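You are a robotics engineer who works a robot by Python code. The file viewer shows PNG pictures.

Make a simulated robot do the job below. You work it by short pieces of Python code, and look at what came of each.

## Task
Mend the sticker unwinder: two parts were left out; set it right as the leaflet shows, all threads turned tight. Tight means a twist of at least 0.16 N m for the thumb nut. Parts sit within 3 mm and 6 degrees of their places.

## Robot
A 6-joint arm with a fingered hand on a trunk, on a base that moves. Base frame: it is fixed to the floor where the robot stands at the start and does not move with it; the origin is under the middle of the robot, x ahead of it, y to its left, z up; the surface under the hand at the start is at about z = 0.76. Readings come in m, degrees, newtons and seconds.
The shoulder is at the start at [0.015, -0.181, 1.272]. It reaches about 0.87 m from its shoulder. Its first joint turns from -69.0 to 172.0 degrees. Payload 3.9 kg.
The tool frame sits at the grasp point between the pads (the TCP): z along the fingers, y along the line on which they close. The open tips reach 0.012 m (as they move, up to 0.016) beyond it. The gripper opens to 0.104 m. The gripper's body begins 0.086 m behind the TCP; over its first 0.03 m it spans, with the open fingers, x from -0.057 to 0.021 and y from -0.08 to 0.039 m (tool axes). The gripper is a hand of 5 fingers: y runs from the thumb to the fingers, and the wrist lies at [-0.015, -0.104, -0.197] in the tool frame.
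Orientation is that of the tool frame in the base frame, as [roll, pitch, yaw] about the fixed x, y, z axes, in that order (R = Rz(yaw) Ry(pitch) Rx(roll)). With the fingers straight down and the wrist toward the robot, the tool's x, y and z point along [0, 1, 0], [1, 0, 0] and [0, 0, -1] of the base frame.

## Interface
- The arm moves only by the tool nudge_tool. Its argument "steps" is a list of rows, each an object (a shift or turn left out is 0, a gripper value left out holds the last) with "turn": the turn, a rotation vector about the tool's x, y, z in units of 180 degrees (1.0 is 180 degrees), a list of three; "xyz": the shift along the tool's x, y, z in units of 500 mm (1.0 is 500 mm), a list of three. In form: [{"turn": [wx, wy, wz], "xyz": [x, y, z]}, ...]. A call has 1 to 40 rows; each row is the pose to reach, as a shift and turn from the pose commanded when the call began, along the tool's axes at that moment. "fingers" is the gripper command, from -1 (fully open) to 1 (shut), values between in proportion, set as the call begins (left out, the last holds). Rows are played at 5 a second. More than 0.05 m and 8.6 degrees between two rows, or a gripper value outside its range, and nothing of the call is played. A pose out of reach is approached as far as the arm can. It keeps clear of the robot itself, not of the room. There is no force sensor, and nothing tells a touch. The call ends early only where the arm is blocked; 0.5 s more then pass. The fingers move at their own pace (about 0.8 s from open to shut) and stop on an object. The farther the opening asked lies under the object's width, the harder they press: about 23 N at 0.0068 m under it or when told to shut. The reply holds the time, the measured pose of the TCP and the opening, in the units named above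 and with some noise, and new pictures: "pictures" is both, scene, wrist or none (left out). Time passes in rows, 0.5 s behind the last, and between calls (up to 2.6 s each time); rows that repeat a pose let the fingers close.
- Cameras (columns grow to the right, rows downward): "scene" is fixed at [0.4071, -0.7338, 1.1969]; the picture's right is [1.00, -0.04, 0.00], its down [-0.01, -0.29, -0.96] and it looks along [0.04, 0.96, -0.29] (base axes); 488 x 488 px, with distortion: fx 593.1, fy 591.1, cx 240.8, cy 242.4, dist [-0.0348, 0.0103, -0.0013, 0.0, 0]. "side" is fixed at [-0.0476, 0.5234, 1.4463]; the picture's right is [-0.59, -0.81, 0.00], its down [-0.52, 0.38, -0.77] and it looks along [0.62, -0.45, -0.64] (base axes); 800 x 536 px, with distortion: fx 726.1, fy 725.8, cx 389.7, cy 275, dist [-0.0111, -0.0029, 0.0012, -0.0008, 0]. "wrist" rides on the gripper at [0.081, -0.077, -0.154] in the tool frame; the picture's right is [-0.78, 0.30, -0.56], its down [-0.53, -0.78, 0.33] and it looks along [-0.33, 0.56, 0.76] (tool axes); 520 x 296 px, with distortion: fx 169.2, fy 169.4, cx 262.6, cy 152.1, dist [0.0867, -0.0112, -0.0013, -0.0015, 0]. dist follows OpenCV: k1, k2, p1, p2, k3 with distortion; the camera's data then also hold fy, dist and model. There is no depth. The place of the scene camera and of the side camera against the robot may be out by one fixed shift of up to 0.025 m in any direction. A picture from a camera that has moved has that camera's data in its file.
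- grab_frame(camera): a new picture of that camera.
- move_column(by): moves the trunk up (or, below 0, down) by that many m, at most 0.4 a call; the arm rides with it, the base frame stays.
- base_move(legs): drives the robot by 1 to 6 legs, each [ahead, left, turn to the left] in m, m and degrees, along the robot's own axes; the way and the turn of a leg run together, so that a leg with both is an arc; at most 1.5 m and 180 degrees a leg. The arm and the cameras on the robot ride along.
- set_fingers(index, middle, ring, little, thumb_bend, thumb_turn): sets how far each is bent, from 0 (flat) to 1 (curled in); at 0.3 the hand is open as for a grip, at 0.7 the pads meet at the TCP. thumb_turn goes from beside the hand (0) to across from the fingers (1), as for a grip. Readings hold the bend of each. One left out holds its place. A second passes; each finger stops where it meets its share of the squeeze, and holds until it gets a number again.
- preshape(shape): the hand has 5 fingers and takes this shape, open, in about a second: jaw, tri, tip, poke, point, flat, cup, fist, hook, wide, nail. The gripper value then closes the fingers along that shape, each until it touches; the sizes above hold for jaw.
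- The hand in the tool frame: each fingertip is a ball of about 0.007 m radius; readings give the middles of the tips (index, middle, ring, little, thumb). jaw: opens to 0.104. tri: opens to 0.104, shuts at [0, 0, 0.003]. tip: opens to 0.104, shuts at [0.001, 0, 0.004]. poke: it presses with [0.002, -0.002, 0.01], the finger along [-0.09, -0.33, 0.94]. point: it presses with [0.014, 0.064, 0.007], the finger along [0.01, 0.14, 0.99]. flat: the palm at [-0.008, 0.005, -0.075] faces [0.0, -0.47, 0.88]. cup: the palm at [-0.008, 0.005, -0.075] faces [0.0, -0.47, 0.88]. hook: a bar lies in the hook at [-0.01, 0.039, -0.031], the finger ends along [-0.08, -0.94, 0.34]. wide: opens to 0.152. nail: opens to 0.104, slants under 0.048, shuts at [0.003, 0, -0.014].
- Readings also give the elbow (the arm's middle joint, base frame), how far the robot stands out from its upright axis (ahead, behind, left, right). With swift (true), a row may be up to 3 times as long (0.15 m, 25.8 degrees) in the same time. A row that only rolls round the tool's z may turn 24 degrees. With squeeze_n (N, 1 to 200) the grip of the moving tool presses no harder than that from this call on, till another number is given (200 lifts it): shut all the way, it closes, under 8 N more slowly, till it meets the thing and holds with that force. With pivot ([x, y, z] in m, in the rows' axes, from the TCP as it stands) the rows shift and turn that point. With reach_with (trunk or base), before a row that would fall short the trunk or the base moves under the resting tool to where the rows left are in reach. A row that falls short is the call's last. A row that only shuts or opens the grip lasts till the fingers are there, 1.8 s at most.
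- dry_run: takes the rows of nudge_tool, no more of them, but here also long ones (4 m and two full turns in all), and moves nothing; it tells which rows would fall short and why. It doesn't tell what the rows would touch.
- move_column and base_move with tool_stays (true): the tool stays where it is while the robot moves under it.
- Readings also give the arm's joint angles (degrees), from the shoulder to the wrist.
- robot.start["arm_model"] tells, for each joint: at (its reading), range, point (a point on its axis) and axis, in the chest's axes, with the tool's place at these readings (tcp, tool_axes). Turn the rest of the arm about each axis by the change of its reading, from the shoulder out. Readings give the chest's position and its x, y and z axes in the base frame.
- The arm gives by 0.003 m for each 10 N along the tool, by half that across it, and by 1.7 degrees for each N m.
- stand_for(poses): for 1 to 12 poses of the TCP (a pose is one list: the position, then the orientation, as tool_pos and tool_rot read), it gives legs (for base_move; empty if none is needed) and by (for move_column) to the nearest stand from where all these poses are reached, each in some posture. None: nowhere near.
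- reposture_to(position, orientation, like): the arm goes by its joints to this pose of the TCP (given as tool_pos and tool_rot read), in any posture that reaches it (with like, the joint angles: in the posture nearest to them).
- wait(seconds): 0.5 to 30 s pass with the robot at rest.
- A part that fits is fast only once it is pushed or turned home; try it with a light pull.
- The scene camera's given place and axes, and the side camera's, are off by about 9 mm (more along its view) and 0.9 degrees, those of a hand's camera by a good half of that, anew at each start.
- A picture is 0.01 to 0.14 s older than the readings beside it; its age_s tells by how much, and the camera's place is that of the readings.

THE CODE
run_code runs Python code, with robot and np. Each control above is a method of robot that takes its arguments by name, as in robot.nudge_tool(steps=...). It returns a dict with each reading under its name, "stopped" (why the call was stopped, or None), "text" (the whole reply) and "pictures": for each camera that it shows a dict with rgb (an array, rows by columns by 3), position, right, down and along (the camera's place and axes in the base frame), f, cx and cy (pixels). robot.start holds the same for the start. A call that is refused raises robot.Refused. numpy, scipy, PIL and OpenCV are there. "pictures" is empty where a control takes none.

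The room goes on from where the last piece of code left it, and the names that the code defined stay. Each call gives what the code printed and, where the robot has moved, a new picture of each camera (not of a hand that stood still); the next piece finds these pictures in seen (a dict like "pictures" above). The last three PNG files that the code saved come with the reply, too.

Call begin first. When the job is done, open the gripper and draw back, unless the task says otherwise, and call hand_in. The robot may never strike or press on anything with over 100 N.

Request:
begin()

```text
The code runs in /workdir/runs/start0.
t: 0.0
tool_pos: [0.3864, -0.2152, 1.066]
tool_rot: [179.9, -0.1, 90.1]
opening: 0.1033
shape: jaw
bend: [0.3, 0.3, 0.3, 0.3, 0.3, 0.97]
fingertips: [[0.0063, 0.0573, 0.0035], [-0.0114, 0.0597, 0.0038], [-0.0272, 0.0592, -0.0004], [-0.0434, 0.0571, -0.0185], [0.0001, -0.0591, 0.0017]]
joint angles: [24.6, 43.2, 0.0, 133.2, -135.5, 108.5, -150.5]
elbow: [0.1367, -0.4077, 1.0633]
trunk travel left (down, up): [-0.375, 0.082]
robot x, y, heading: [-0.003, -0.0011, 0.1]
stands out: [0.463, 0.284, 0.284, 0.49]
chest position: [-0.0241, -0.0038, 1.2711]
chest axes: [[0.9998, 0.0001, -0.0197], [0.0, 1.0, 0.003], [0.0197, -0.003, 0.9998]]
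at 0 s; pictures: scene, wrist, side
```

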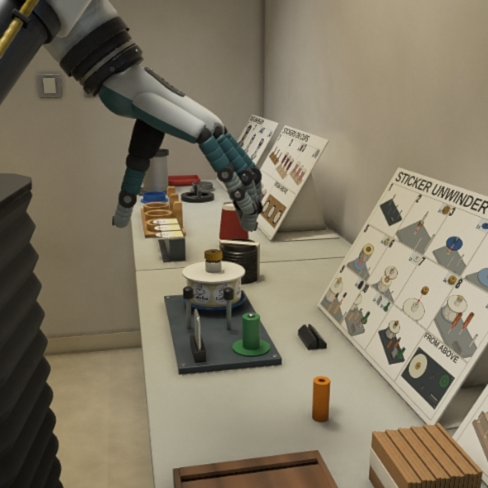

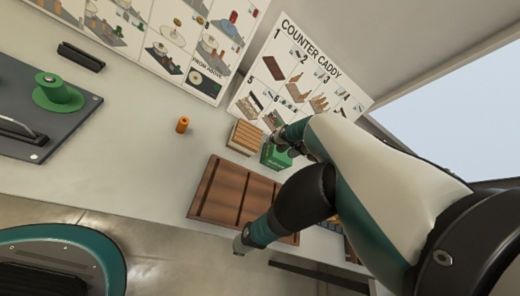

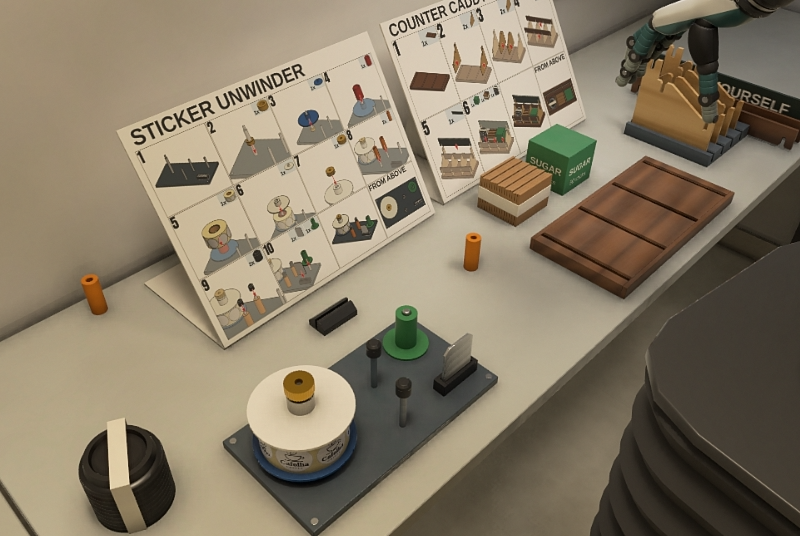

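```python
from PIL import Image
import cv2
s=robot.start
print(s.keys())
print(s['arm_model'])
for k,v in s['pictures'].items():
    print(k,{a:b for a,b in v.items() if a!='rgb'})
def crop(img,box,scale,name):
    im=Image.fromarray(img).crop(box)
    im=im.resize((int(im.width*scale),int(im.height*scale)),Image.BICUBIC)
    im.save(name)
P=s['pictures']
crop(P['side']['rgb'],(110,30,450,350),4,'a.png')
crop(P['scene']['rgb'],(310,160,488,430),5,'b.png')
crop(P['side']['rgb'],(200,220,520,536),4,'c.png')
```

```text
dict_keys(['stopped', 'text', 't', 'tool_pos', 'tool_rot', 'opening', 'shape', 'bend', 'fingertips', 'joint angles', 'elbow', 'trunk travel left (down, up)', 'robot x, y, heading', 'stands out', 'chest position', 'chest axes', 'pictures', 'arm_model'])
{'at': [24.63, 43.19, 0.0, 133.2, -135.53, 108.45, -150.5], 'range': [[-66.0, 170.0], [-23.0, 147.0], [0.0, 0.0], [2.0, 144.0], [-164.0, 164.0], [-115.0, 115.0], [-172.0, 172.0]], 'point': [[0.0393, -0.1078, 0.0014], [0.0393, -0.1775, 0.0016], [0.0695, -0.2456, -0.064], [0.1671, -0.4046, -0.2045], [0.2364, -0.3739, -0.137], [0.3061, -0.2232, -0.0002], [0.34, -0.2234, -0.0435]], 'axis': [[-0.0001, -1.0, 0.003], [-0.9088, -0.0012, -0.4173], [0.0, 0.0, 0.0], [-0.2857, -0.7272, 0.6242], [0.4543, 0.4708, 0.7563], [-0.3873, 0.8689, -0.3082], [0.6173, -0.004, -0.7867]], 'slides': [False, False, False, False, False, False, False], 'tcp': [0.4144, -0.2092, -0.1954], 'tool_axes': [[0.0001, 1.0, -0.0049], [0.9998, 0.0, 0.0195], [0.0195, -0.0049, -0.9998]]}
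scene {'position': array([ 0.4071, -0.7338,  1.1969]), 'right': array([ 0.999 , -0.0449,  0.    ]), 'down': array([-0.0129, -0.2873, -0.9577]), 'along': array([ 0.043 ,  0.9568, -0.2876]), 'f': 593.1, 'cx': 240.8, 'cy': 242.4, 'fy': 591.1, 'dist': array([-0.0348,  0.0103, -0.0013,  0.    ,  0.    ]), 'model': 'radial', 'age_s': 0.016}
wrist {'position': array([ 0.3104, -0.1346,  1.2191]), 'right': array([ 0.2955, -0.7776,  0.5549]), 'down': array([-0.778 , -0.533 , -0.3327]), 'along': array([ 0.5544, -0.3334, -0.7625]), 'f': 169.2, 'cx': 262.6, 'cy': 152.1, 'fy': 169.4, 'dist': array([ 0.0867, -0.0112, -0.0013, -0.0015,  0.    ]), 'model': 'radial', 'age_s': 0.024}
side {'position': array([-0.0476,  0.5234,  1.4463]), 'right': array([-0.5931, -0.8051,  0.    ]), 'down': array([-0.5166,  0.3806, -0.767 ]), 'along': array([ 0.6175, -0.4549, -0.6417]), 'f': 726.1, 'cx': 389.7, 'cy': 275.0, 'fy': 725.8, 'dist': array([-0.0111, -0.0029,  0.0012, -0.0008,  0.    ]), 'model': 'radial', 'age_s': 0.026}
at 0 s; pictures: a.png, b.png, c.png
```

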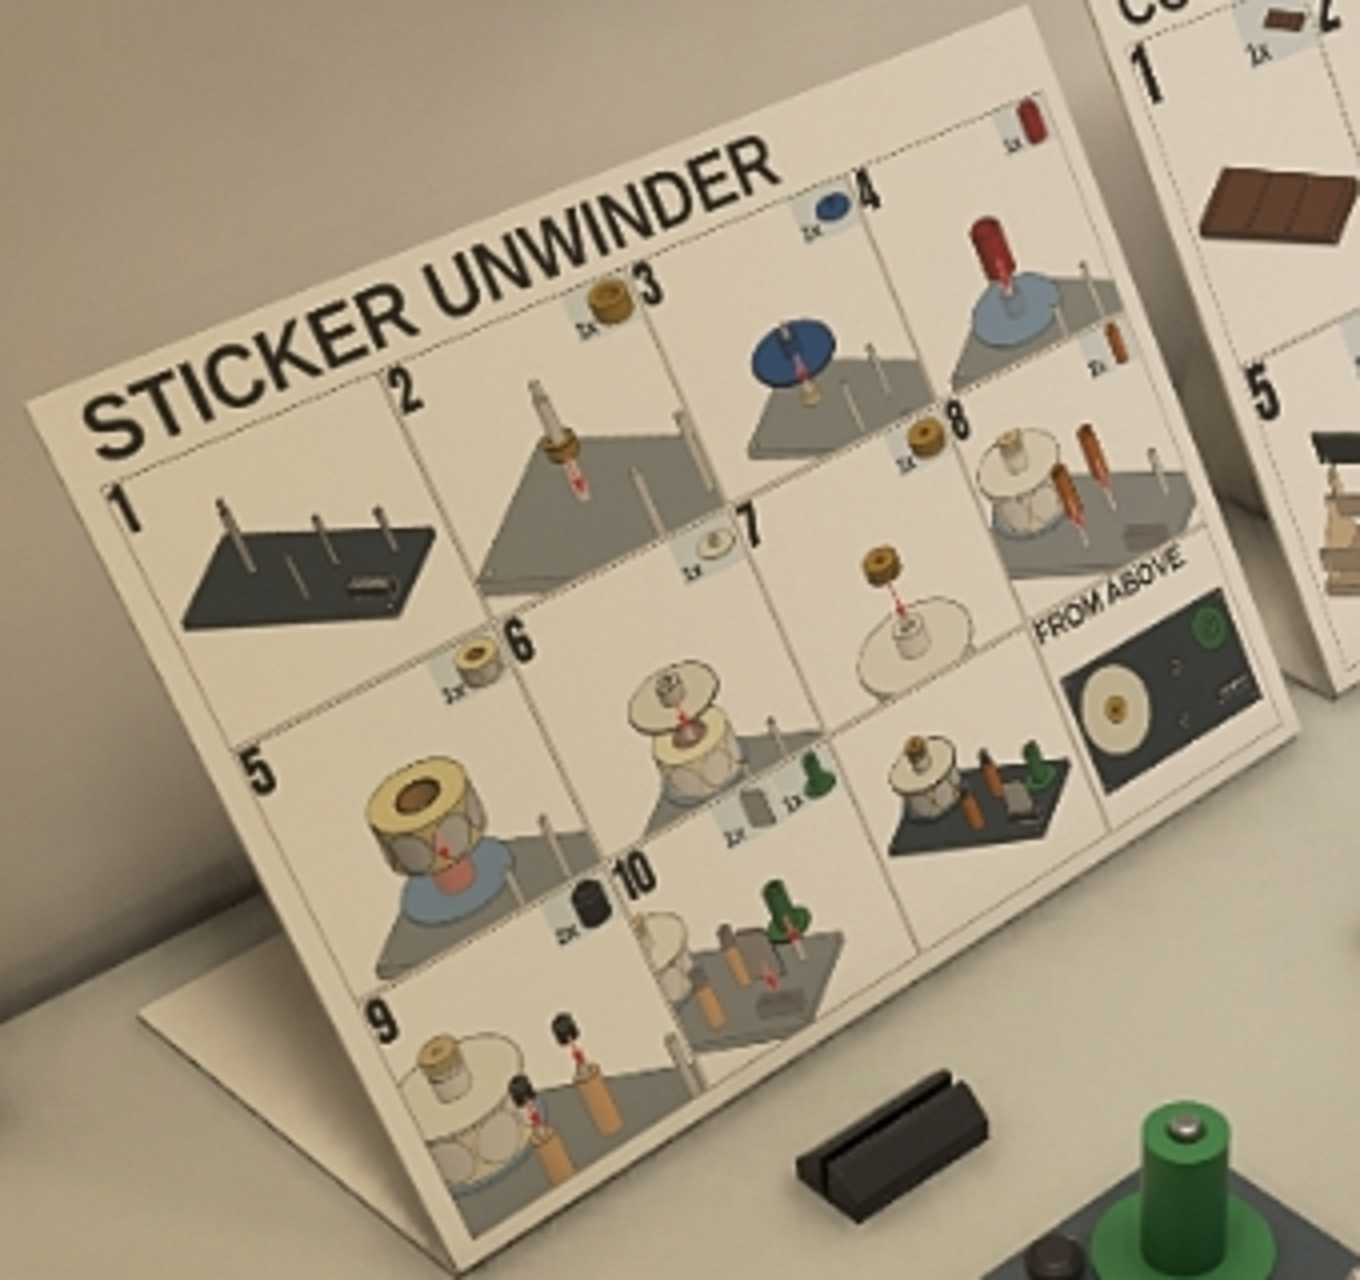

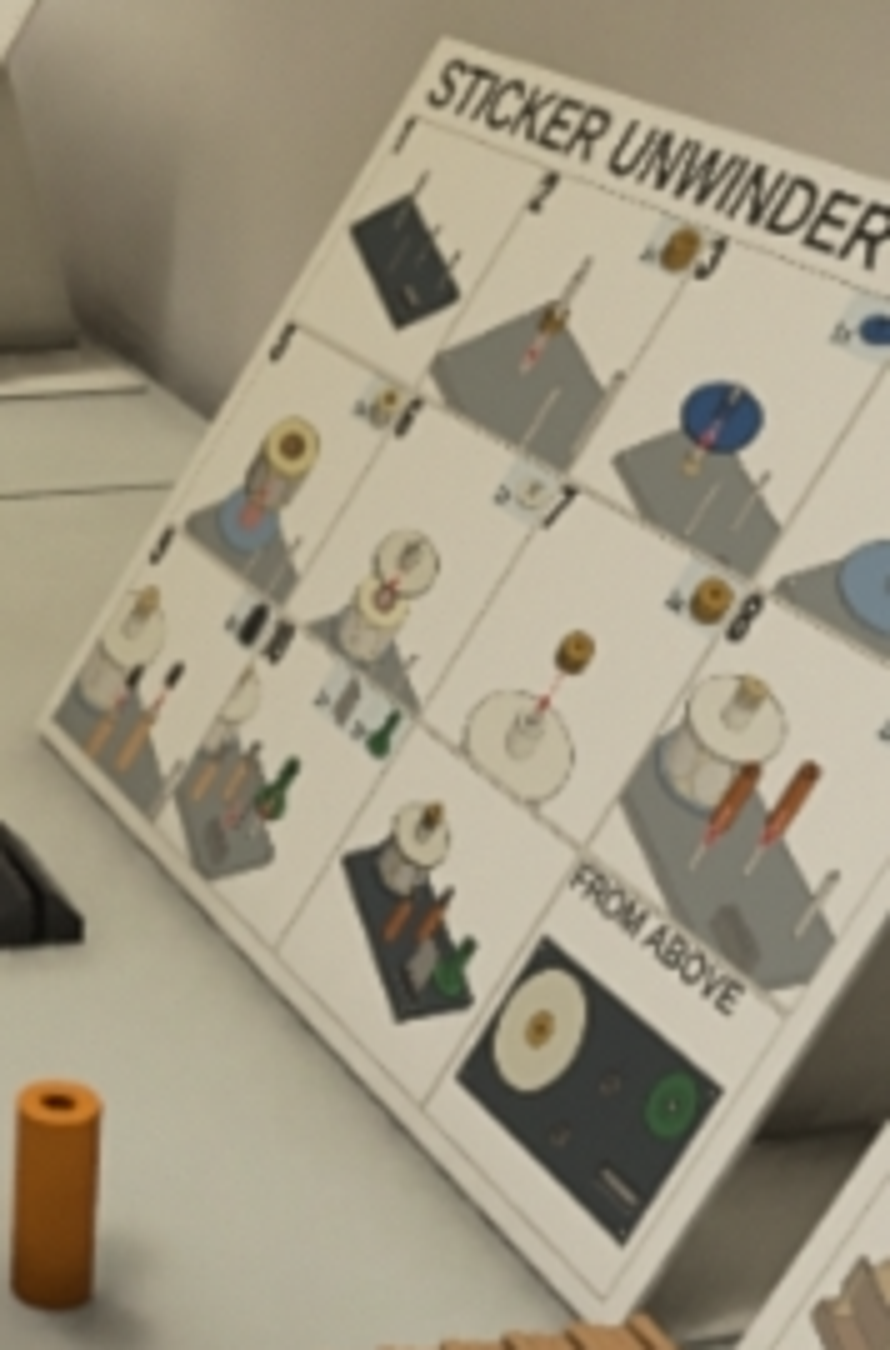

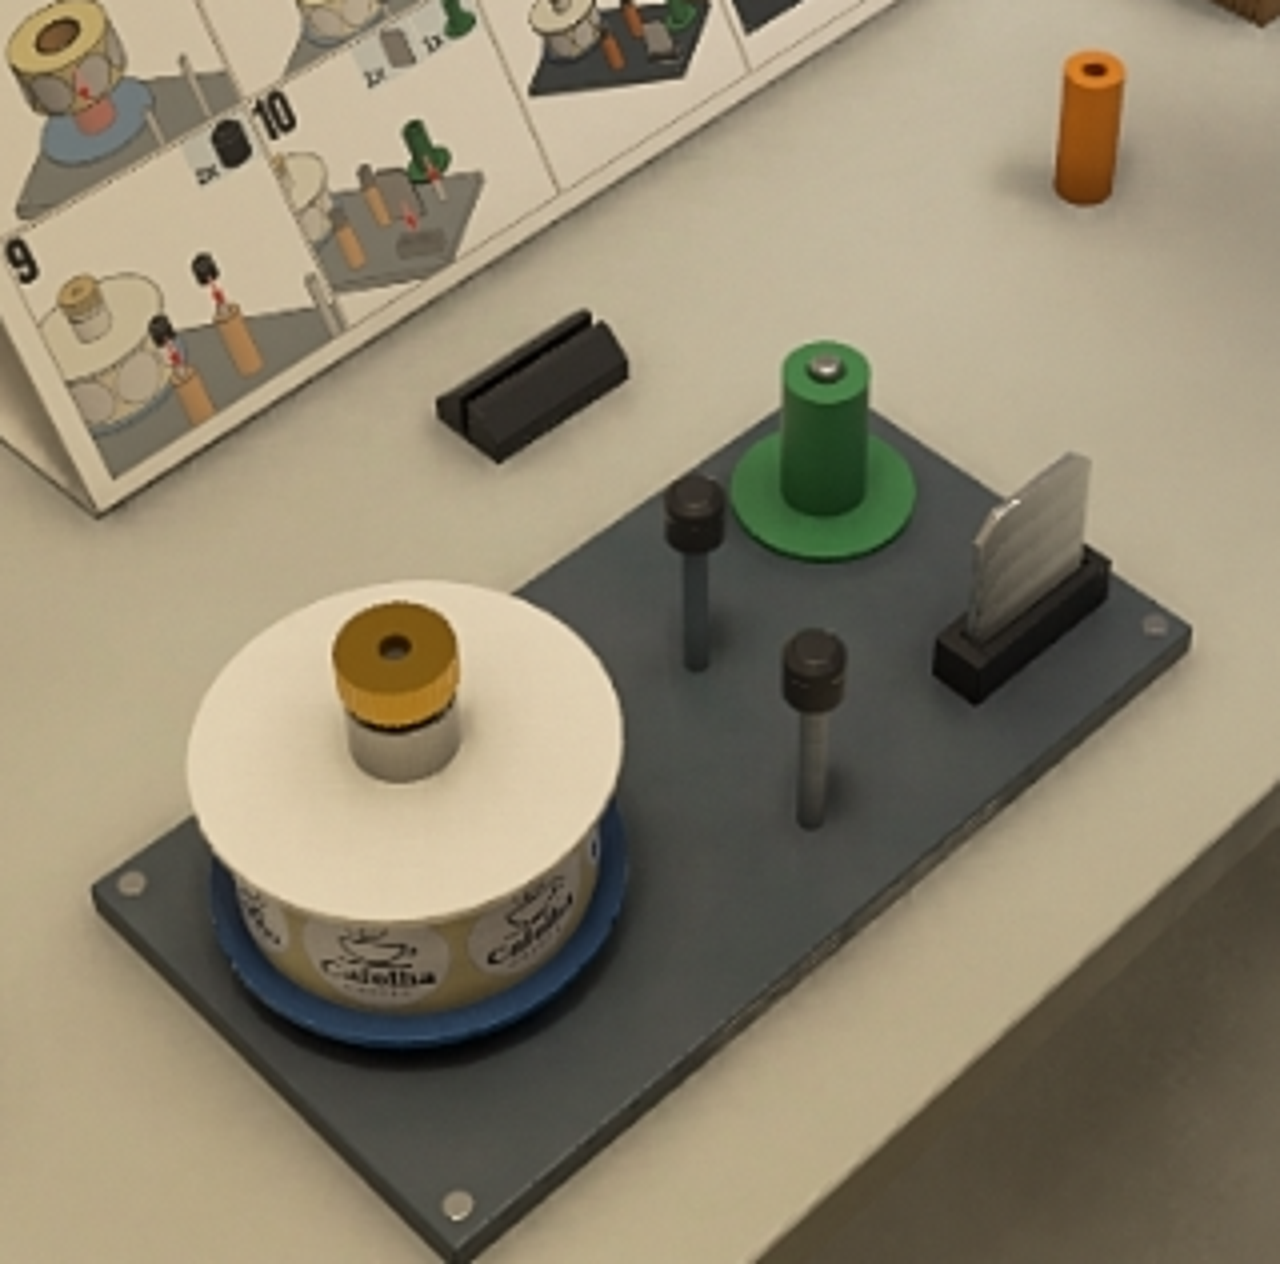

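```python
from scipy.spatial.transform import Rotation as Rot
from scipy.optimize import least_squares
np.set_printoptions(precision=4,suppress=True,linewidth=160)
def Kof(c): return np.array([[c['f'],0,c['cx']],[0,c.get('fy',c['f']),c['cy']],[0,0,1.]])
def Rc(c): return np.array([c['right'],c['down'],c['along']]).T
def ray(c,uv):
    p=cv2.undistortPoints(np.array([[uv]],float),Kof(c),np.array(c['dist'],float))[0,0]
    d=Rc(c)@np.array([p[0],p[1],1.]); return np.array(c['position']),d/np.linalg.norm(d)
def proj(c,X):
    X=np.atleast_2d(np.array(X,float))
    Xc=(X-c['position'])@Rc(c)
    uv,_=cv2.projectPoints(Xc,np.zeros(3),np.zeros(3),Kof(c),np.array(c['dist'],float))
    return uv[:,0,:].squeeze()
def onz(c,uv,z):
    o,d=ray(c,uv); return o+d*(z-o[2])/d[2]
def tri(obs):
    A=np.zeros((3,3));b=np.zeros(3);rs=[]
    for c,uv in obs:
        o,d=ray(c,uv);M=np.eye(3)-np.outer(d,d);A+=M;b+=M@o;rs.append((o,M))
    X=np.linalg.solve(A,b)
    return X,[round(float(np.linalg.norm(M@(X-o))),4) for o,M in rs]
P0=P
crop(P['scene']['rgb'],(150,230,350,430),6,'a.png')
crop(P['side']['rgb'],(40,200,240,400),5,'b.png')
sc,sd=P['scene'],P['side']
print('roller1 top',tri([(sc,(321.5,380)),(sd,(473.5,237.5))]))
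print('green top',tri([(sc,(251.5,316)),(sd,(406,312))]))
print('nut top',tri([(sc,(213,252)),(sd,(298.5,382))]))
print('cap A',tri([(sc,(188,288)),(sd,(403.5,382))]))
print('cap B',tri([(sc,(228.5,290)),(sd,(373.5,344))]))
print('roller2 base',onz(sd,(99,310),0.76),'roller1 base',onz(sd,(471,266),0.76))
```

```text
roller1 top (array([ 0.5453, -0.0679,  0.8164]), [0.007, 0.007])
green top (array([0.4678, 0.1125, 0.8275]), [0.0076, 0.0076])
nut top (array([0.4091, 0.298 , 0.8742]), [0.008, 0.008])
cap A (array([0.3669, 0.1931, 0.8439]), [0.0072, 0.0072])
cap B (array([0.4341, 0.1858, 0.8427]), [0.0076, 0.0076])
roller2 base [0.7922 0.4081 0.76  ] roller1 base [ 0.5576 -0.0735  0.76  ]
at 0 s; pictures: a.png, b.png
```

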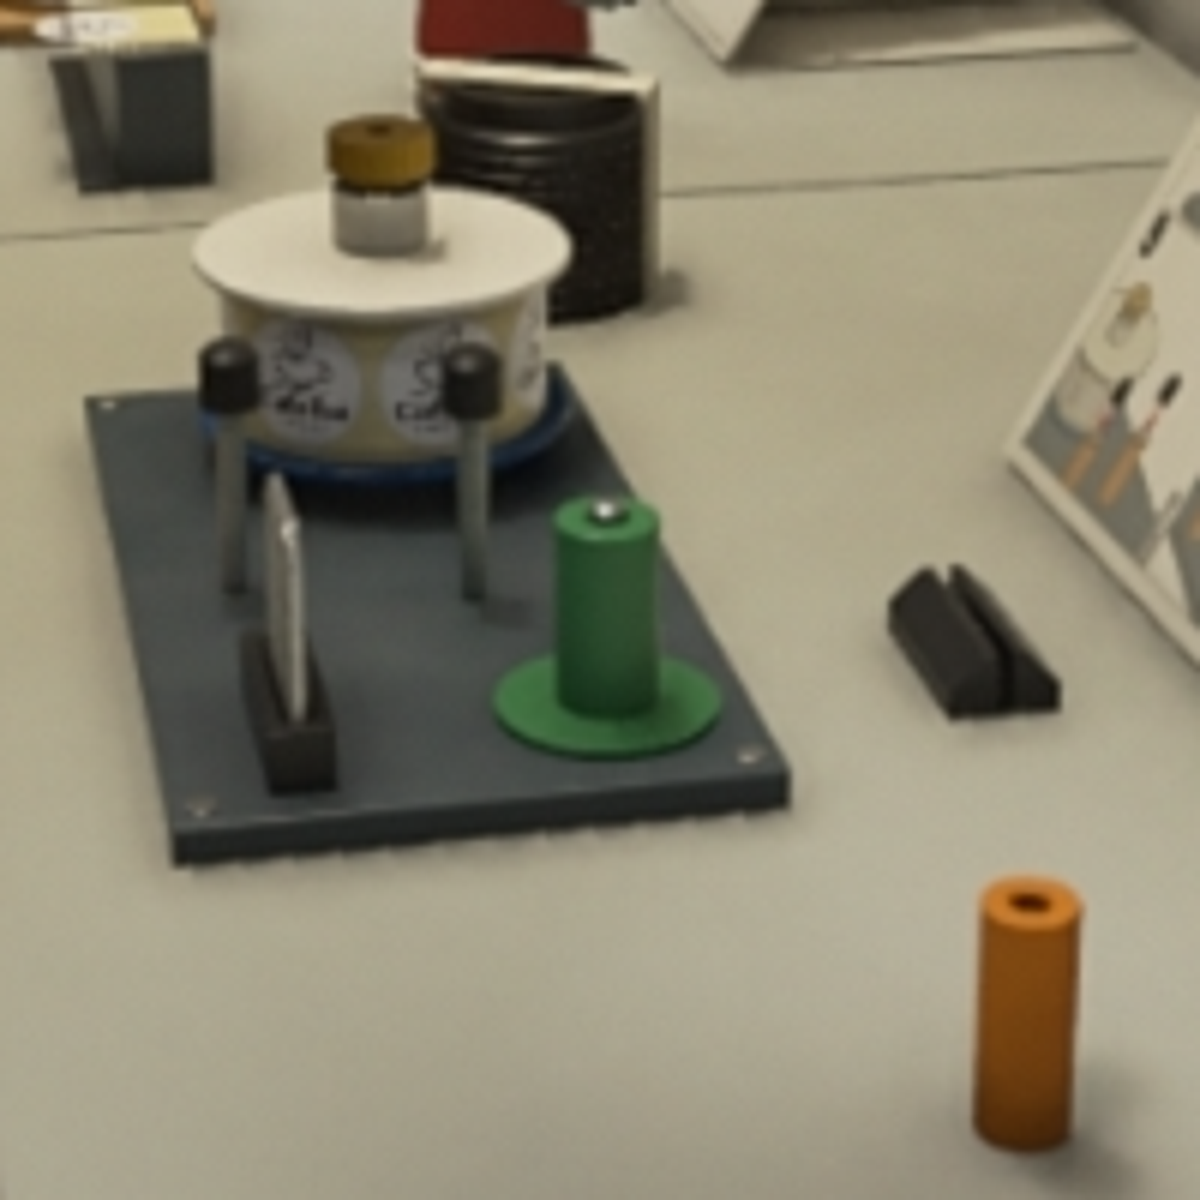

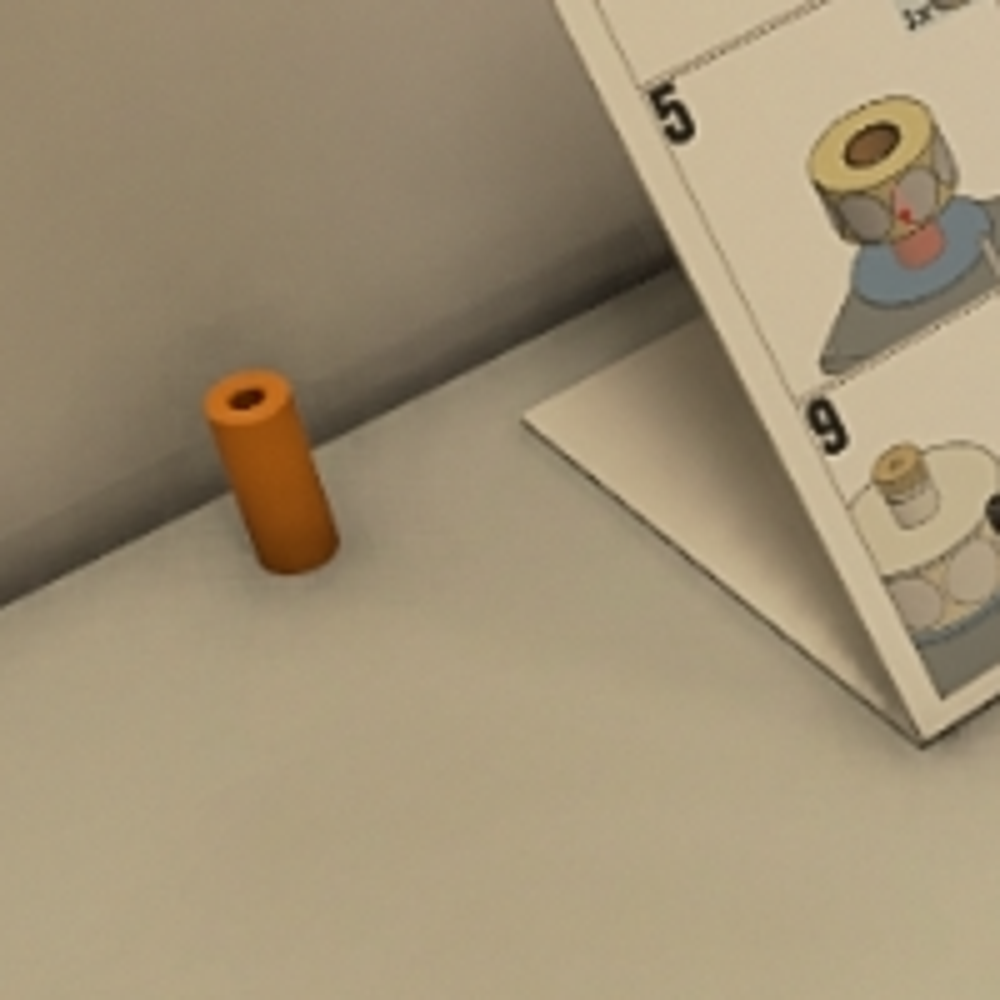

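```python
def RofE(e): return Rot.from_euler('xyz',e,degrees=True).as_matrix()
def EofR(R): return Rot.from_matrix(R).as_euler('xyz',degrees=True)
def Rdown(yaw): return RofE([180,0,yaw])
last=robot.start
LOG=[]
cmd={'p':np.array(last['tool_pos'],float),'R':RofE(last['tool_rot'])}
def show(r,full=False):
    print('t',r['t'],'pos',r['tool_pos'],'rot',r['tool_rot'],'open',r['opening'],'stopped',r['stopped'])
    if full: print('  tips',r['fingertips'],'\n  bend',r['bend'],'joints',r['joint angles'],'elbow',r['elbow'])
def upd(r):
    global last
    last=r; return r
def resync():
    rs=[robot.wait(seconds=0.5) for i in range(3)]
    cmd['p']=np.mean([r['tool_pos'] for r in rs],0)
    cmd['R']=Rot.from_matrix([RofE(r['tool_rot']) for r in rs]).mean().as_matrix()
    upd(rs[-1])
def rows_to(wps,step=0.025,ang=6.0,hold=0):
    p0,R0=cmd['p'],cmd['R']; rows=[]; pa,Ra=p0,R0
    for p,R in wps:
        p=np.array(p,float)
        rv=Rot.from_matrix(Ra.T@R).as_rotvec()
        n=max(1,int(np.ceil(max(np.linalg.norm(p-pa)/step,np.degrees(np.linalg.norm(rv))/ang)-1e-9)))
        for i in range(1,n+1):
            pi=pa+(p-pa)*i/n; Ri=Ra@Rot.from_rotvec(rv*i/n).as_matrix()
            rows.append({'xyz':[float(x) for x in R0.T@(pi-p0)/0.5],'turn':[float(x) for x in Rot.from_matrix(R0.T@Ri).as_rotvec()/np.pi]})
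        pa,Ra=p,R
    rows+= [rows[-1]]*hold
    return rows
def path(wps,step=0.025,ang=6.0,hold=0,pictures='none',verbose=True,**kw):
    rows=rows_to(wps,step,ang,hold)
    assert len(rows)<=40,len(rows)
    r=robot.nudge_tool(steps=rows,pictures=pictures,**kw); upd(r)
    cmd['p']=np.array(wps[-1][0],float); cmd['R']=wps[-1][1]
    if verbose: show(r)
    if r['stopped']:
        print('STOPPED',r['text']); resync()
    return r
def goto(p=None,R=None,**kw):
    return path([(cmd['p'] if p is None else p,cmd['R'] if R is None else R)],**kw)
def rel(d,**kw): return goto(cmd['p']+np.array(d,float),**kw)
def grip(v,n=4,**kw): return goto(hold=n-1,fingers=v,**kw)
def dry(wps,step=0.1,ang=30):
    return robot.dry_run(steps=rows_to(wps,step,ang))['text']
def snap(cams=('scene','side','wrist'),n=1):
    out={}
    for c in cams:
        rs=[robot.grab_frame(camera=c) for i in range(n)]
        d=dict(rs[-1]['pictures'][c])
        d['rgb']=np.mean([r['pictures'][c]['rgb'].astype(float) for r in rs],0).round().astype(np.uint8)
        d['f32']=np.mean([r['pictures'][c]['rgb'].astype(np.float32) for r in rs],0)
        for k in ('position','right','down','along'): d[k]=np.mean([r['pictures'][c][k] for r in rs],0)
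        out[c]=d
        out.setdefault('rs',[]).extend([{k:v for k,v in r.items() if k!='pictures'} for r in rs])
    rs=out['rs']
    out['p']=np.mean([r['tool_pos'] for r in rs],0)
    out['R']=Rot.from_matrix([RofE(r['tool_rot']) for r in rs]).mean().as_matrix()
    out['tips']=np.mean([r['fingertips'] for r in rs],0)
    LOG.append(out)
    return out
S=snap(n=3)
print([r['tool_pos'] for r in S['rs']],[r['tool_rot'] for r in S['rs']],[r['t'] for r in S['rs']])
cmd['p']=S['p'];cmd['R']=S['R']
ims=[]
for sh in ('tip','tri'):
    r=robot.preshape(shape=sh);show(r,True)
    for v in (0.0,0.4,0.65):
        r=grip(v,verbose=False);show(r,True)
    S=snap()
    ims.append(S)
def tile(lst,name,cols=None):
    # lst of PIL images
    cols=cols or len(lst); w=max(i.width for i in lst);h=max(i.height for i in lst)
    rows=(len(lst)+cols-1)//cols
    T=Image.new('RGB',(w*cols,h*rows))
    for k,i in enumerate(lst): T.paste(i,((k%cols)*w,(k//cols)*h))
    T.save(name)
def cr(img,box,scale):
    im=Image.fromarray(img).crop(box)
    return im.resize((int(im.width*scale),int(im.height*scale)),Image.BICUBIC)
tile([cr(S['scene']['rgb'],(60,60,300,260),3) for S in ims],'a.png')
tile([cr(S['wrist']['rgb'],(180,80,420,280),3) for S in ims],'b.png')
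```

```text
Traceback (most recent call last):
  File "code3", line 62, in <module>
    S=snap(n=3)
  File "code3", line 57, in snap
    out['p']=np.mean([r['tool_pos'] for r in rs],0)
                      ~^^^^^^^^^^^^
KeyError: 'tool_pos'
at 0 s; pictures: none, as the robot has not moved
```

```python
r=robot.grab_frame(camera='wrist')
print({k:v for k,v in r.items() if k!='pictures'}); print({k:v for k,v in r['pictures']['wrist'].items() if k!='rgb'})
r=robot.wait(seconds=0.5); print(r['text'])
```

```text
{'stopped': None, 'text': 'taken', 'taken': ''}
{'position': array([ 0.3104, -0.1346,  1.2191]), 'right': array([ 0.2955, -0.7776,  0.5549]), 'down': array([-0.778 , -0.533 , -0.3327]), 'along': array([ 0.5544, -0.3334, -0.7625]), 'f': 169.2, 'cx': 262.6, 'cy': 152.1, 'fy': 169.4, 'dist': array([ 0.0867, -0.0112, -0.0013, -0.0015,  0.    ]), 'model': 'radial', 'age_s': 0.024}
t: 0.5
tool_pos: [0.3867, -0.2149, 1.0663]
tool_rot: [-180.0, -0.1, 90.1]
opening: 0.1033
shape: jaw
bend: [0.3, 0.3, 0.3, 0.3, 0.3, 0.97]
fingertips: [[0.0063, 0.0573, 0.0035], [-0.0114, 0.0597, 0.0038], [-0.0272, 0.0592, -0.0004], [-0.0434, 0.0571, -0.0185], [0.0001, -0.0591, 0.0017]]
joint angles: [24.7, 43.1, 0.0, 133.1, -135.5, 108.6, -150.5]
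elbow: [0.1392, -0.4047, 1.0633]
trunk travel left (down, up): [-0.375, 0.082]
robot x, y, heading: [-0.003, -0.0011, 0.1]
stands out: [0.463, 0.284, 0.284, 0.489]
chest position: [-0.024, -0.0037, 1.2711]
chest axes: [[0.9998, 0.0001, -0.0198], [0.0, 1.0, 0.0029], [0.0198, -0.0029, 0.9998]]
at 1 s; pictures: scene, wrist, side
```

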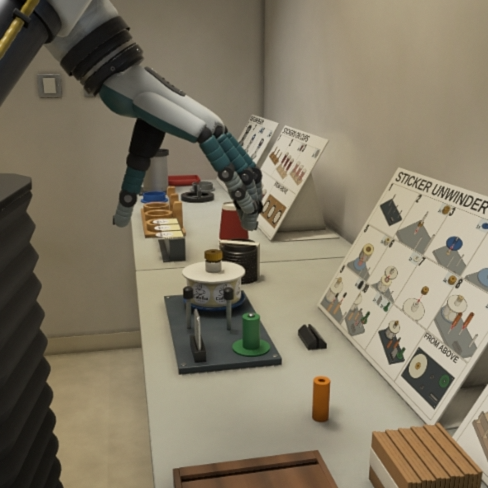

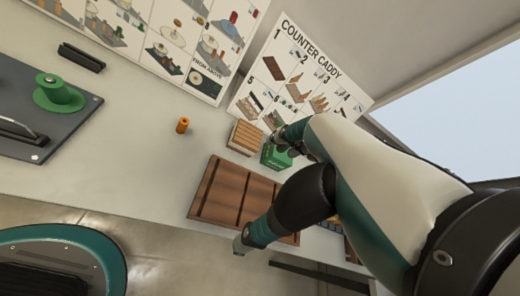

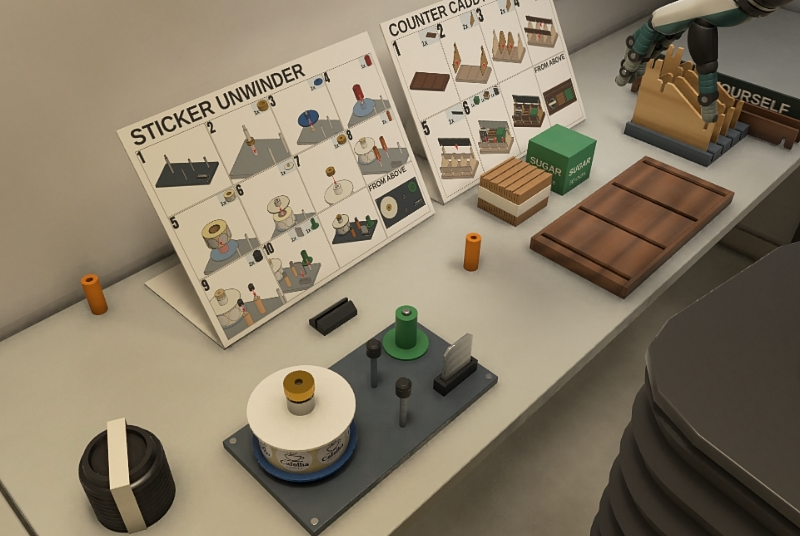

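```python
def snap(cams=('scene','side','wrist'),n=2):
    out={'rs':[]}; acc={c:[] for c in cams}
    for i in range(n):
        r=upd(robot.wait(seconds=0.5)); out['rs'].append(r)
        for c in cams: acc[c].append(robot.grab_frame(camera=c)['pictures'][c])
    for c in cams:
        d=dict(acc[c][-1])
        d['f32']=np.mean([a['rgb'].astype(np.float32) for a in acc[c]],0)
        d['rgb']=d['f32'].round().astype(np.uint8)
        for k in ('position','right','down','along'): d[k]=np.mean([a[k] for a in acc[c]],0)
        out[c]=d
    rs=out['rs']
    out['p']=np.mean([r['tool_pos'] for r in rs],0)
    out['R']=Rot.from_matrix([RofE(r['tool_rot']) for r in rs]).mean().as_matrix()
    out['tips']=np.mean([r['fingertips'] for r in rs],0)
    out['i']=len(LOG); out['cmd']=dict(cmd)
    LOG.append(out)
    return out
def tile(lst,name,cols=None):
    cols=cols or len(lst); w=max(i.width for i in lst);h=max(i.height for i in lst)
    rows=(len(lst)+cols-1)//cols
    T=Image.new('RGB',(w*cols,h*rows))
    for k,i in enumerate(lst): T.paste(i,((k%cols)*w,(k//cols)*h))
    T.save(name)
def cr(img,box,scale):
    im=Image.fromarray(img).crop(box)
    return im.resize((int(im.width*scale),int(im.height*scale)),Image.BICUBIC)
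S=snap(n=4)
print([r['tool_pos'] for r in S['rs']],[r['tool_rot'] for r in S['rs']],[r['t'] for r in S['rs']])
cmd['p']=S['p'];cmd['R']=S['R']
ims=[]
for sh in ('tip','tri'):
    r=robot.preshape(shape=sh);show(r,True)
    for v in (0.0,0.4,0.65):
        r=grip(v,verbose=False);show(r,True)
    S=snap()
    ims.append(S)
tile([cr(S['scene']['rgb'],(60,60,300,260),3) for S in ims],'a.png')
tile([cr(S['wrist']['rgb'],(180,80,420,280),3) for S in ims],'b.png')
```

```text
[[0.386, -0.2153, 1.0659], [0.386, -0.2153, 1.0659], [0.386, -0.2153, 1.0659], [0.386, -0.2153, 1.0659]] [[-180.0, -0.1, 90.1], [-180.0, -0.1, 90.1], [-180.0, -0.1, 90.1], [-180.0, -0.1, 90.1]] [1.0, 1.5, 2.0, 2.5]
t 3.5 pos [0.3859, -0.2153, 1.0659] rot [-180.0, -0.1, 90.1] open 0.0977 stopped None
  tips [[0.0003, 0.0571, 0.0022], [-0.0082, -0.0024, -0.0463], [-0.0247, -0.0069, -0.0529], [-0.0358, -0.009, -0.0554], [0.0001, -0.0591, 0.0017]] 
  bend [0.31, 0.92, 0.93, 0.92, 0.33, 0.97] joints [24.6, 43.3, 0.0, 133.2, -135.4, 108.4, -150.3] elbow [0.1403, -0.4087, 1.0604]
t 6.2 pos [0.3871, -0.214, 1.0664] rot [179.9, -0.2, 90.1] open 0.052 stopped None
  tips [[-0.0001, 0.0329, 0.0036], [-0.0087, -0.0045, -0.0466], [-0.0251, -0.007, -0.055], [-0.0359, -0.0079, -0.0621], [0.0003, -0.0336, 0.0028]] 
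  bend [0.49, 0.93, 0.95, 0.96, 0.5, 1.0] joints [25.1, 42.6, 0.0, 133.2, -135.7, 109.1, -150.6] elbow [0.1398, -0.4067, 1.0617]
t 7.9 pos [0.3869, -0.2143, 1.0662] rot [-180.0, -0.1, 90.1] open 0.0304 stopped None
  tips [[-0.0004, 0.0215, 0.0032], [-0.0087, -0.0045, -0.0466], [-0.0251, -0.007, -0.055], [-0.0359, -0.0079, -0.0621], [0.0, -0.0226, 0.0033]] 
  bend [0.58, 0.93, 0.95, 0.96, 0.59, 1.0] joints [25.1, 42.7, 0.0, 133.2, -135.7, 109.1, -150.6] elbow [0.1428, -0.4051, 1.0619]
t 9.2 pos [0.3869, -0.2143, 1.0662] rot [-180.0, -0.1, 90.1] open 0.0157 stopped None
  tips [[-0.0007, 0.0147, 0.0033], [-0.0087, -0.0045, -0.0466], [-0.0251, -0.007, -0.055], [-0.0359, -0.0079, -0.0621], [-0.0001, -0.0169, 0.0036]] 
  bend [0.63, 0.93, 0.95, 0.96, 0.63, 1.0] joints [25.1, 42.7, 0.0, 133.2, -135.7, 109.1, -150.6] elbow [0.1428, -0.4051, 1.0619]
t 11.2 pos [0.387, -0.2143, 1.0662] rot [-180.0, -0.1, 90.1] open 0.0955 stopped None
  tips [[0.008, 0.0587, 0.0032], [-0.0095, 0.0541, 0.004], [-0.0251, -0.007, -0.055], [-0.0359, -0.0079, -0.0621], [0.0004, -0.0593, 0.0028]] 
  bend [0.31, 0.34, 0.95, 0.96, 0.33, 0.98] joints [25.1, 42.7, 0.0, 133.2, -135.7, 109.1, -150.6] elbow [0.1428, -0.4051, 1.0619]
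t 12.9 pos [0.3869, -0.2143, 1.0662] rot [-180.0, -0.1, 90.1] open 0.0515 stopped None
  tips [[0.0077, 0.0328, 0.0041], [-0.0092, 0.033, 0.0039], [-0.0251, -0.007, -0.055], [-0.0359, -0.0079, -0.0621], [-0.0002, -0.0342, 0.0036]] 
  bend [0.5, 0.5, 0.95, 0.96, 0.5, 1.0] joints [25.1, 42.7, 0.0, 133.2, -135.7, 109.1, -150.6] elbow [0.1428, -0.4051, 1.0619]
t 14.5 pos [0.3869, -0.2143, 1.0662] rot [-180.0, -0.1, 90.1] open 0.0307 stopped None
  tips [[0.0093, 0.0218, 0.0039], [-0.008, 0.0235, 0.0035], [-0.0251, -0.007, -0.055], [-0.0369, -0.0079, -0.0612], [0.0004, -0.0247, 0.0022]] 
  bend [0.58, 0.58, 0.95, 0.96, 0.58, 1.0] joints [25.1, 42.7, 0.0, 133.2, -135.7, 109.1, -150.6] elbow [0.1428, -0.4051, 1.0619]
t 16.2 pos [0.3869, -0.2143, 1.0662] rot [-180.0, -0.1, 90.1] open 0.0168 stopped None
  tips [[0.0084, 0.0157, 0.0037], [-0.009, 0.016, 0.0049], [-0.0251, -0.007, -0.055], [-0.0359, -0.0083, -0.0622], [-0.0004, -0.0164, 0.0036]] 
  bend [0.63, 0.63, 0.95, 0.96, 0.64, 1.0] joints [25.1, 42.7, 0.0, 133.2, -135.7, 109.1, -150.6] elbow [0.1428, -0.4051, 1.0619]
at 17 s; pictures: scene, wrist, side, a.png, b.png
```

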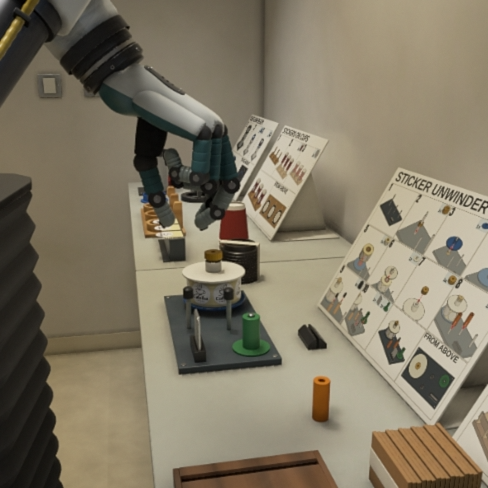

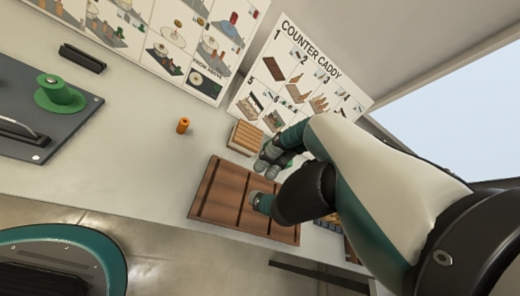

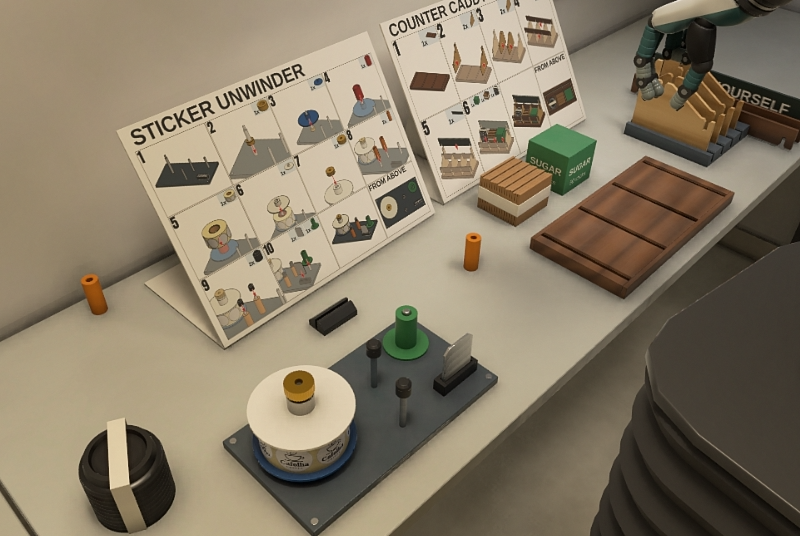

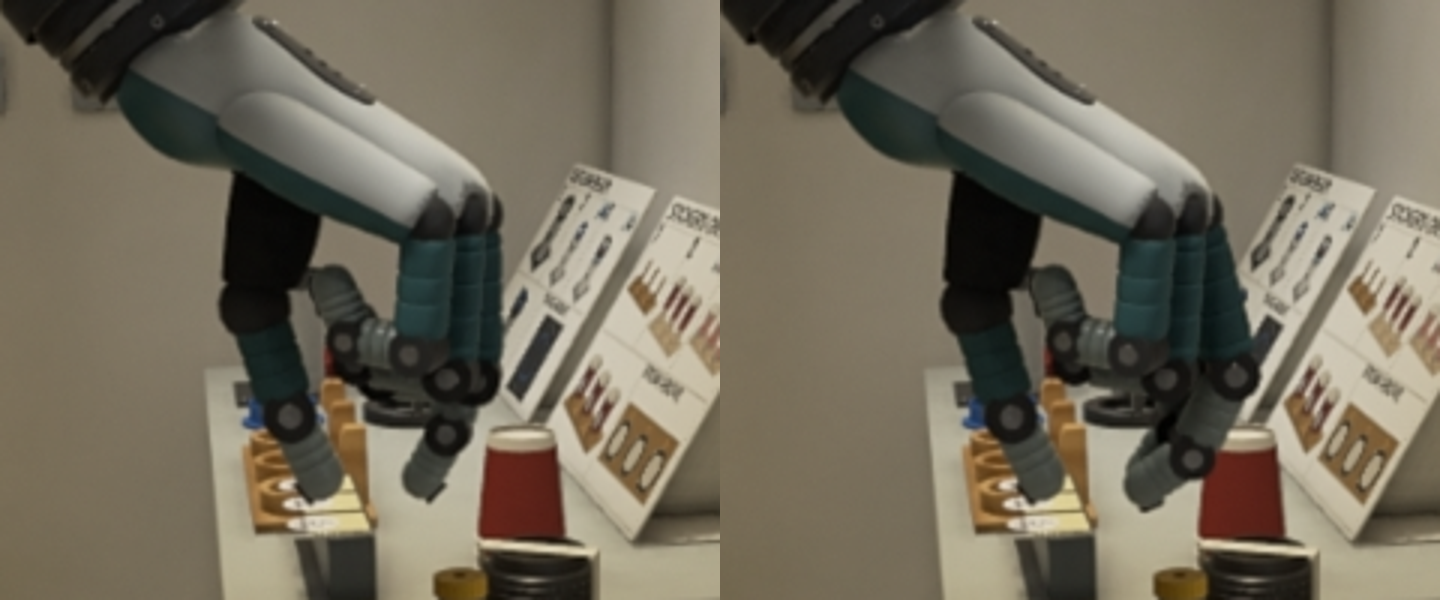

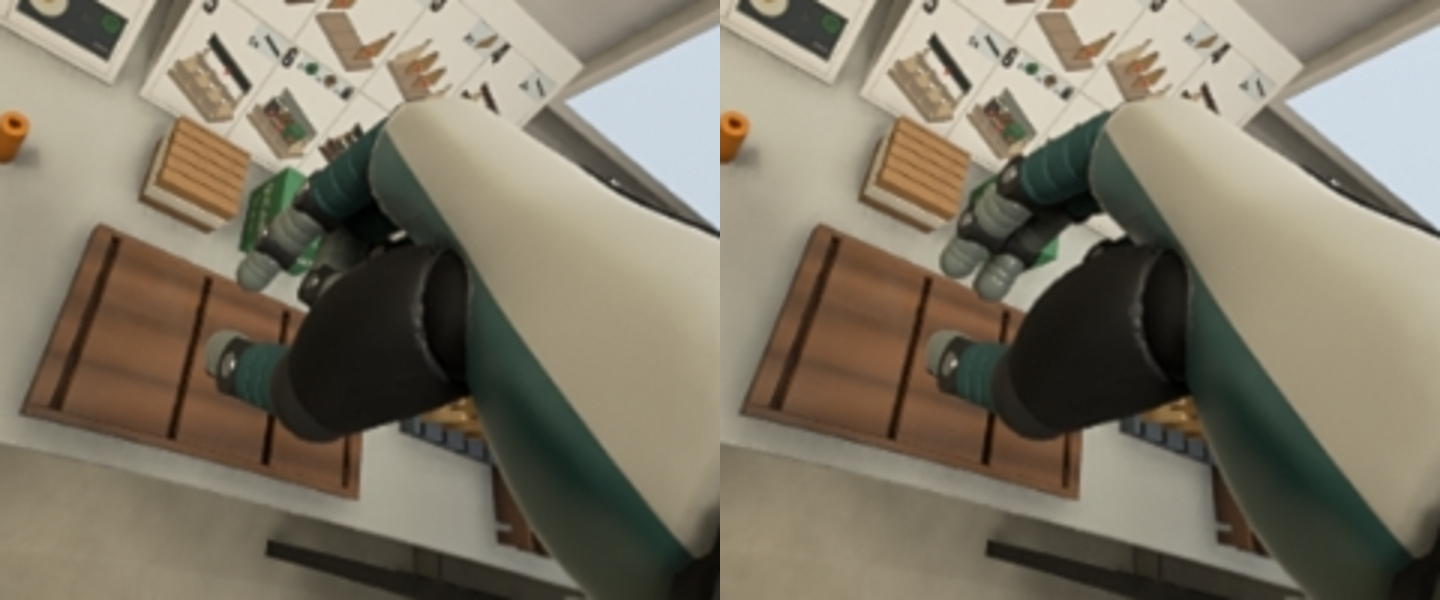

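```python
for yaw in (90,110,130,150):
    print(yaw, dry([((0.40,0.15,1.0),Rdown(yaw)),((0.367,0.19,0.84),Rdown(yaw)),((0.434,0.186,0.84),Rdown(yaw)),((0.41,0.298,0.87),Rdown(yaw))]))
print(dry([((0.55,-0.07,0.95),Rdown(90)),((0.55,-0.07,0.80),Rdown(90))]))
for yaw in (90,110,130):
    print(yaw,robot.stand_for(poses=[[0.79,0.41,0.80,180,0,yaw],[0.79,0.41,0.9,180,0,yaw]]))
```

```text
90 would fall short: row 1, 2, 3, 4, 5, 6, 7, 8, 9 (row 1: joint 5 at its end (1 is at the shoulder); short by 0.06 m and 1.0 degrees; no clear posture reaches the last pose from here; it does with the base -0.318 m ahead and 0.318 to the left and the trunk moved by -0.15; with reach_with the robot looks for a place from which the rows are in reach)
fingertips at the last pose, as now bent (base frame): [[0.427, 0.308, 0.866], [0.427, 0.29, 0.866], [0.404, 0.274, 0.925], [0.403, 0.263, 0.932], [0.394, 0.299, 0.867]]
110 would fall short: row 1, 2, 3, 4, 5, 6, 7, 8, 9 (row 1: joint 5 at its end (1 is at the shoulder); short by 0.055 m and 2.0 degrees; no clear posture reaches the last pose from here; it does with the base 0.0 m ahead and 0.45 to the left; with reach_with the robot looks for a place from which the rows are in reach)
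fingertips at the last pose, as now bent (base frame): [[0.423, 0.313, 0.866], [0.429, 0.296, 0.866], [0.413, 0.273, 0.925], [0.416, 0.262, 0.932], [0.395, 0.293, 0.867]]
130 would fall short: row 1, 2, 3, 4, 5, 6, 7, 8, 9 (row 1: joint 5 at its end (1 is at the shoulder); short by 0.043 m and 4.0 degrees; no clear posture reaches the last pose from here; it does with the base 0.0 m ahead and 0.45 to the left; with reach_with the robot looks for a place from which the rows are in reach)
fingertips at the last pose, as now bent (base frame): [[0.418, 0.316, 0.866], [0.429, 0.302, 0.866], [0.422, 0.275, 0.925], [0.428, 0.266, 0.932], [0.398, 0.288, 0.867]]
150 would fall short: row 1, 2, 3, 4, 5, 6, 7, 8, 9 (row 1: joint 5, 6 at its end (1 is at the shoulder); short by 0.013 m and 2.0 degrees; no clear posture reaches the last pose from here; it does with the base -0.212 m ahead and 0.212 to the left and the trunk moved by -0.15; with reach_with the robot looks for a place from which the rows are in reach)
fingertips at the last pose, as now bent (base frame): [[0.412, 0.317, 0.866], [0.427, 0.308, 0.866], [0.429, 0.28, 0.925], [0.438, 0.274, 0.932], [0.403, 0.284, 0.867]]
would fall short: row 2, 3, 4, 5 (row 2: joint 4, 6 at its end (1 is at the shoulder); short by 0.063 m and 0.0 degrees; no clear posture reaches the last pose from here; it does with the base 0.0 m ahead and 0.1 to the left; it does with the tool turned by [21.0, 21.0, 0.0] degrees about the base axes; with reach_with the robot looks for a place from which the rows are in reach)
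fingertips at the last pose, as now bent (base frame): [[0.567, -0.061, 0.797], [0.567, -0.079, 0.797], [0.544, -0.094, 0.856], [0.543, -0.105, 0.863], [0.534, -0.07, 0.798]]
90 {'stopped': None, 'text': 'legs: [[0.075, 0.15, 0.0], [0.0, 0.0, 60.0]]\nby: -0.2', 'legs': [[0.075, 0.15, 0.0], [0.0, 0.0, 60.0]], 'by': -0.2, 'pictures': {}}
110 {'stopped': None, 'text': 'legs: [[0.075, 0.225, 0.0], [0.0, 0.0, 30.0]]\nby: -0.3', 'legs': [[0.075, 0.225, 0.0], [0.0, 0.0, 30.0]], 'by': -0.3, 'pictures': {}}
130 {'stopped': None, 'text': 'legs: [[0.075, 0.225, 0.0], [0.0, 0.0, 30.0]]\nby: -0.3', 'legs': [[0.075, 0.225, 0.0], [0.0, 0.0, 30.0]], 'by': -0.3, 'pictures': {}}
at 17 s; pictures: scene, wrist, side
```

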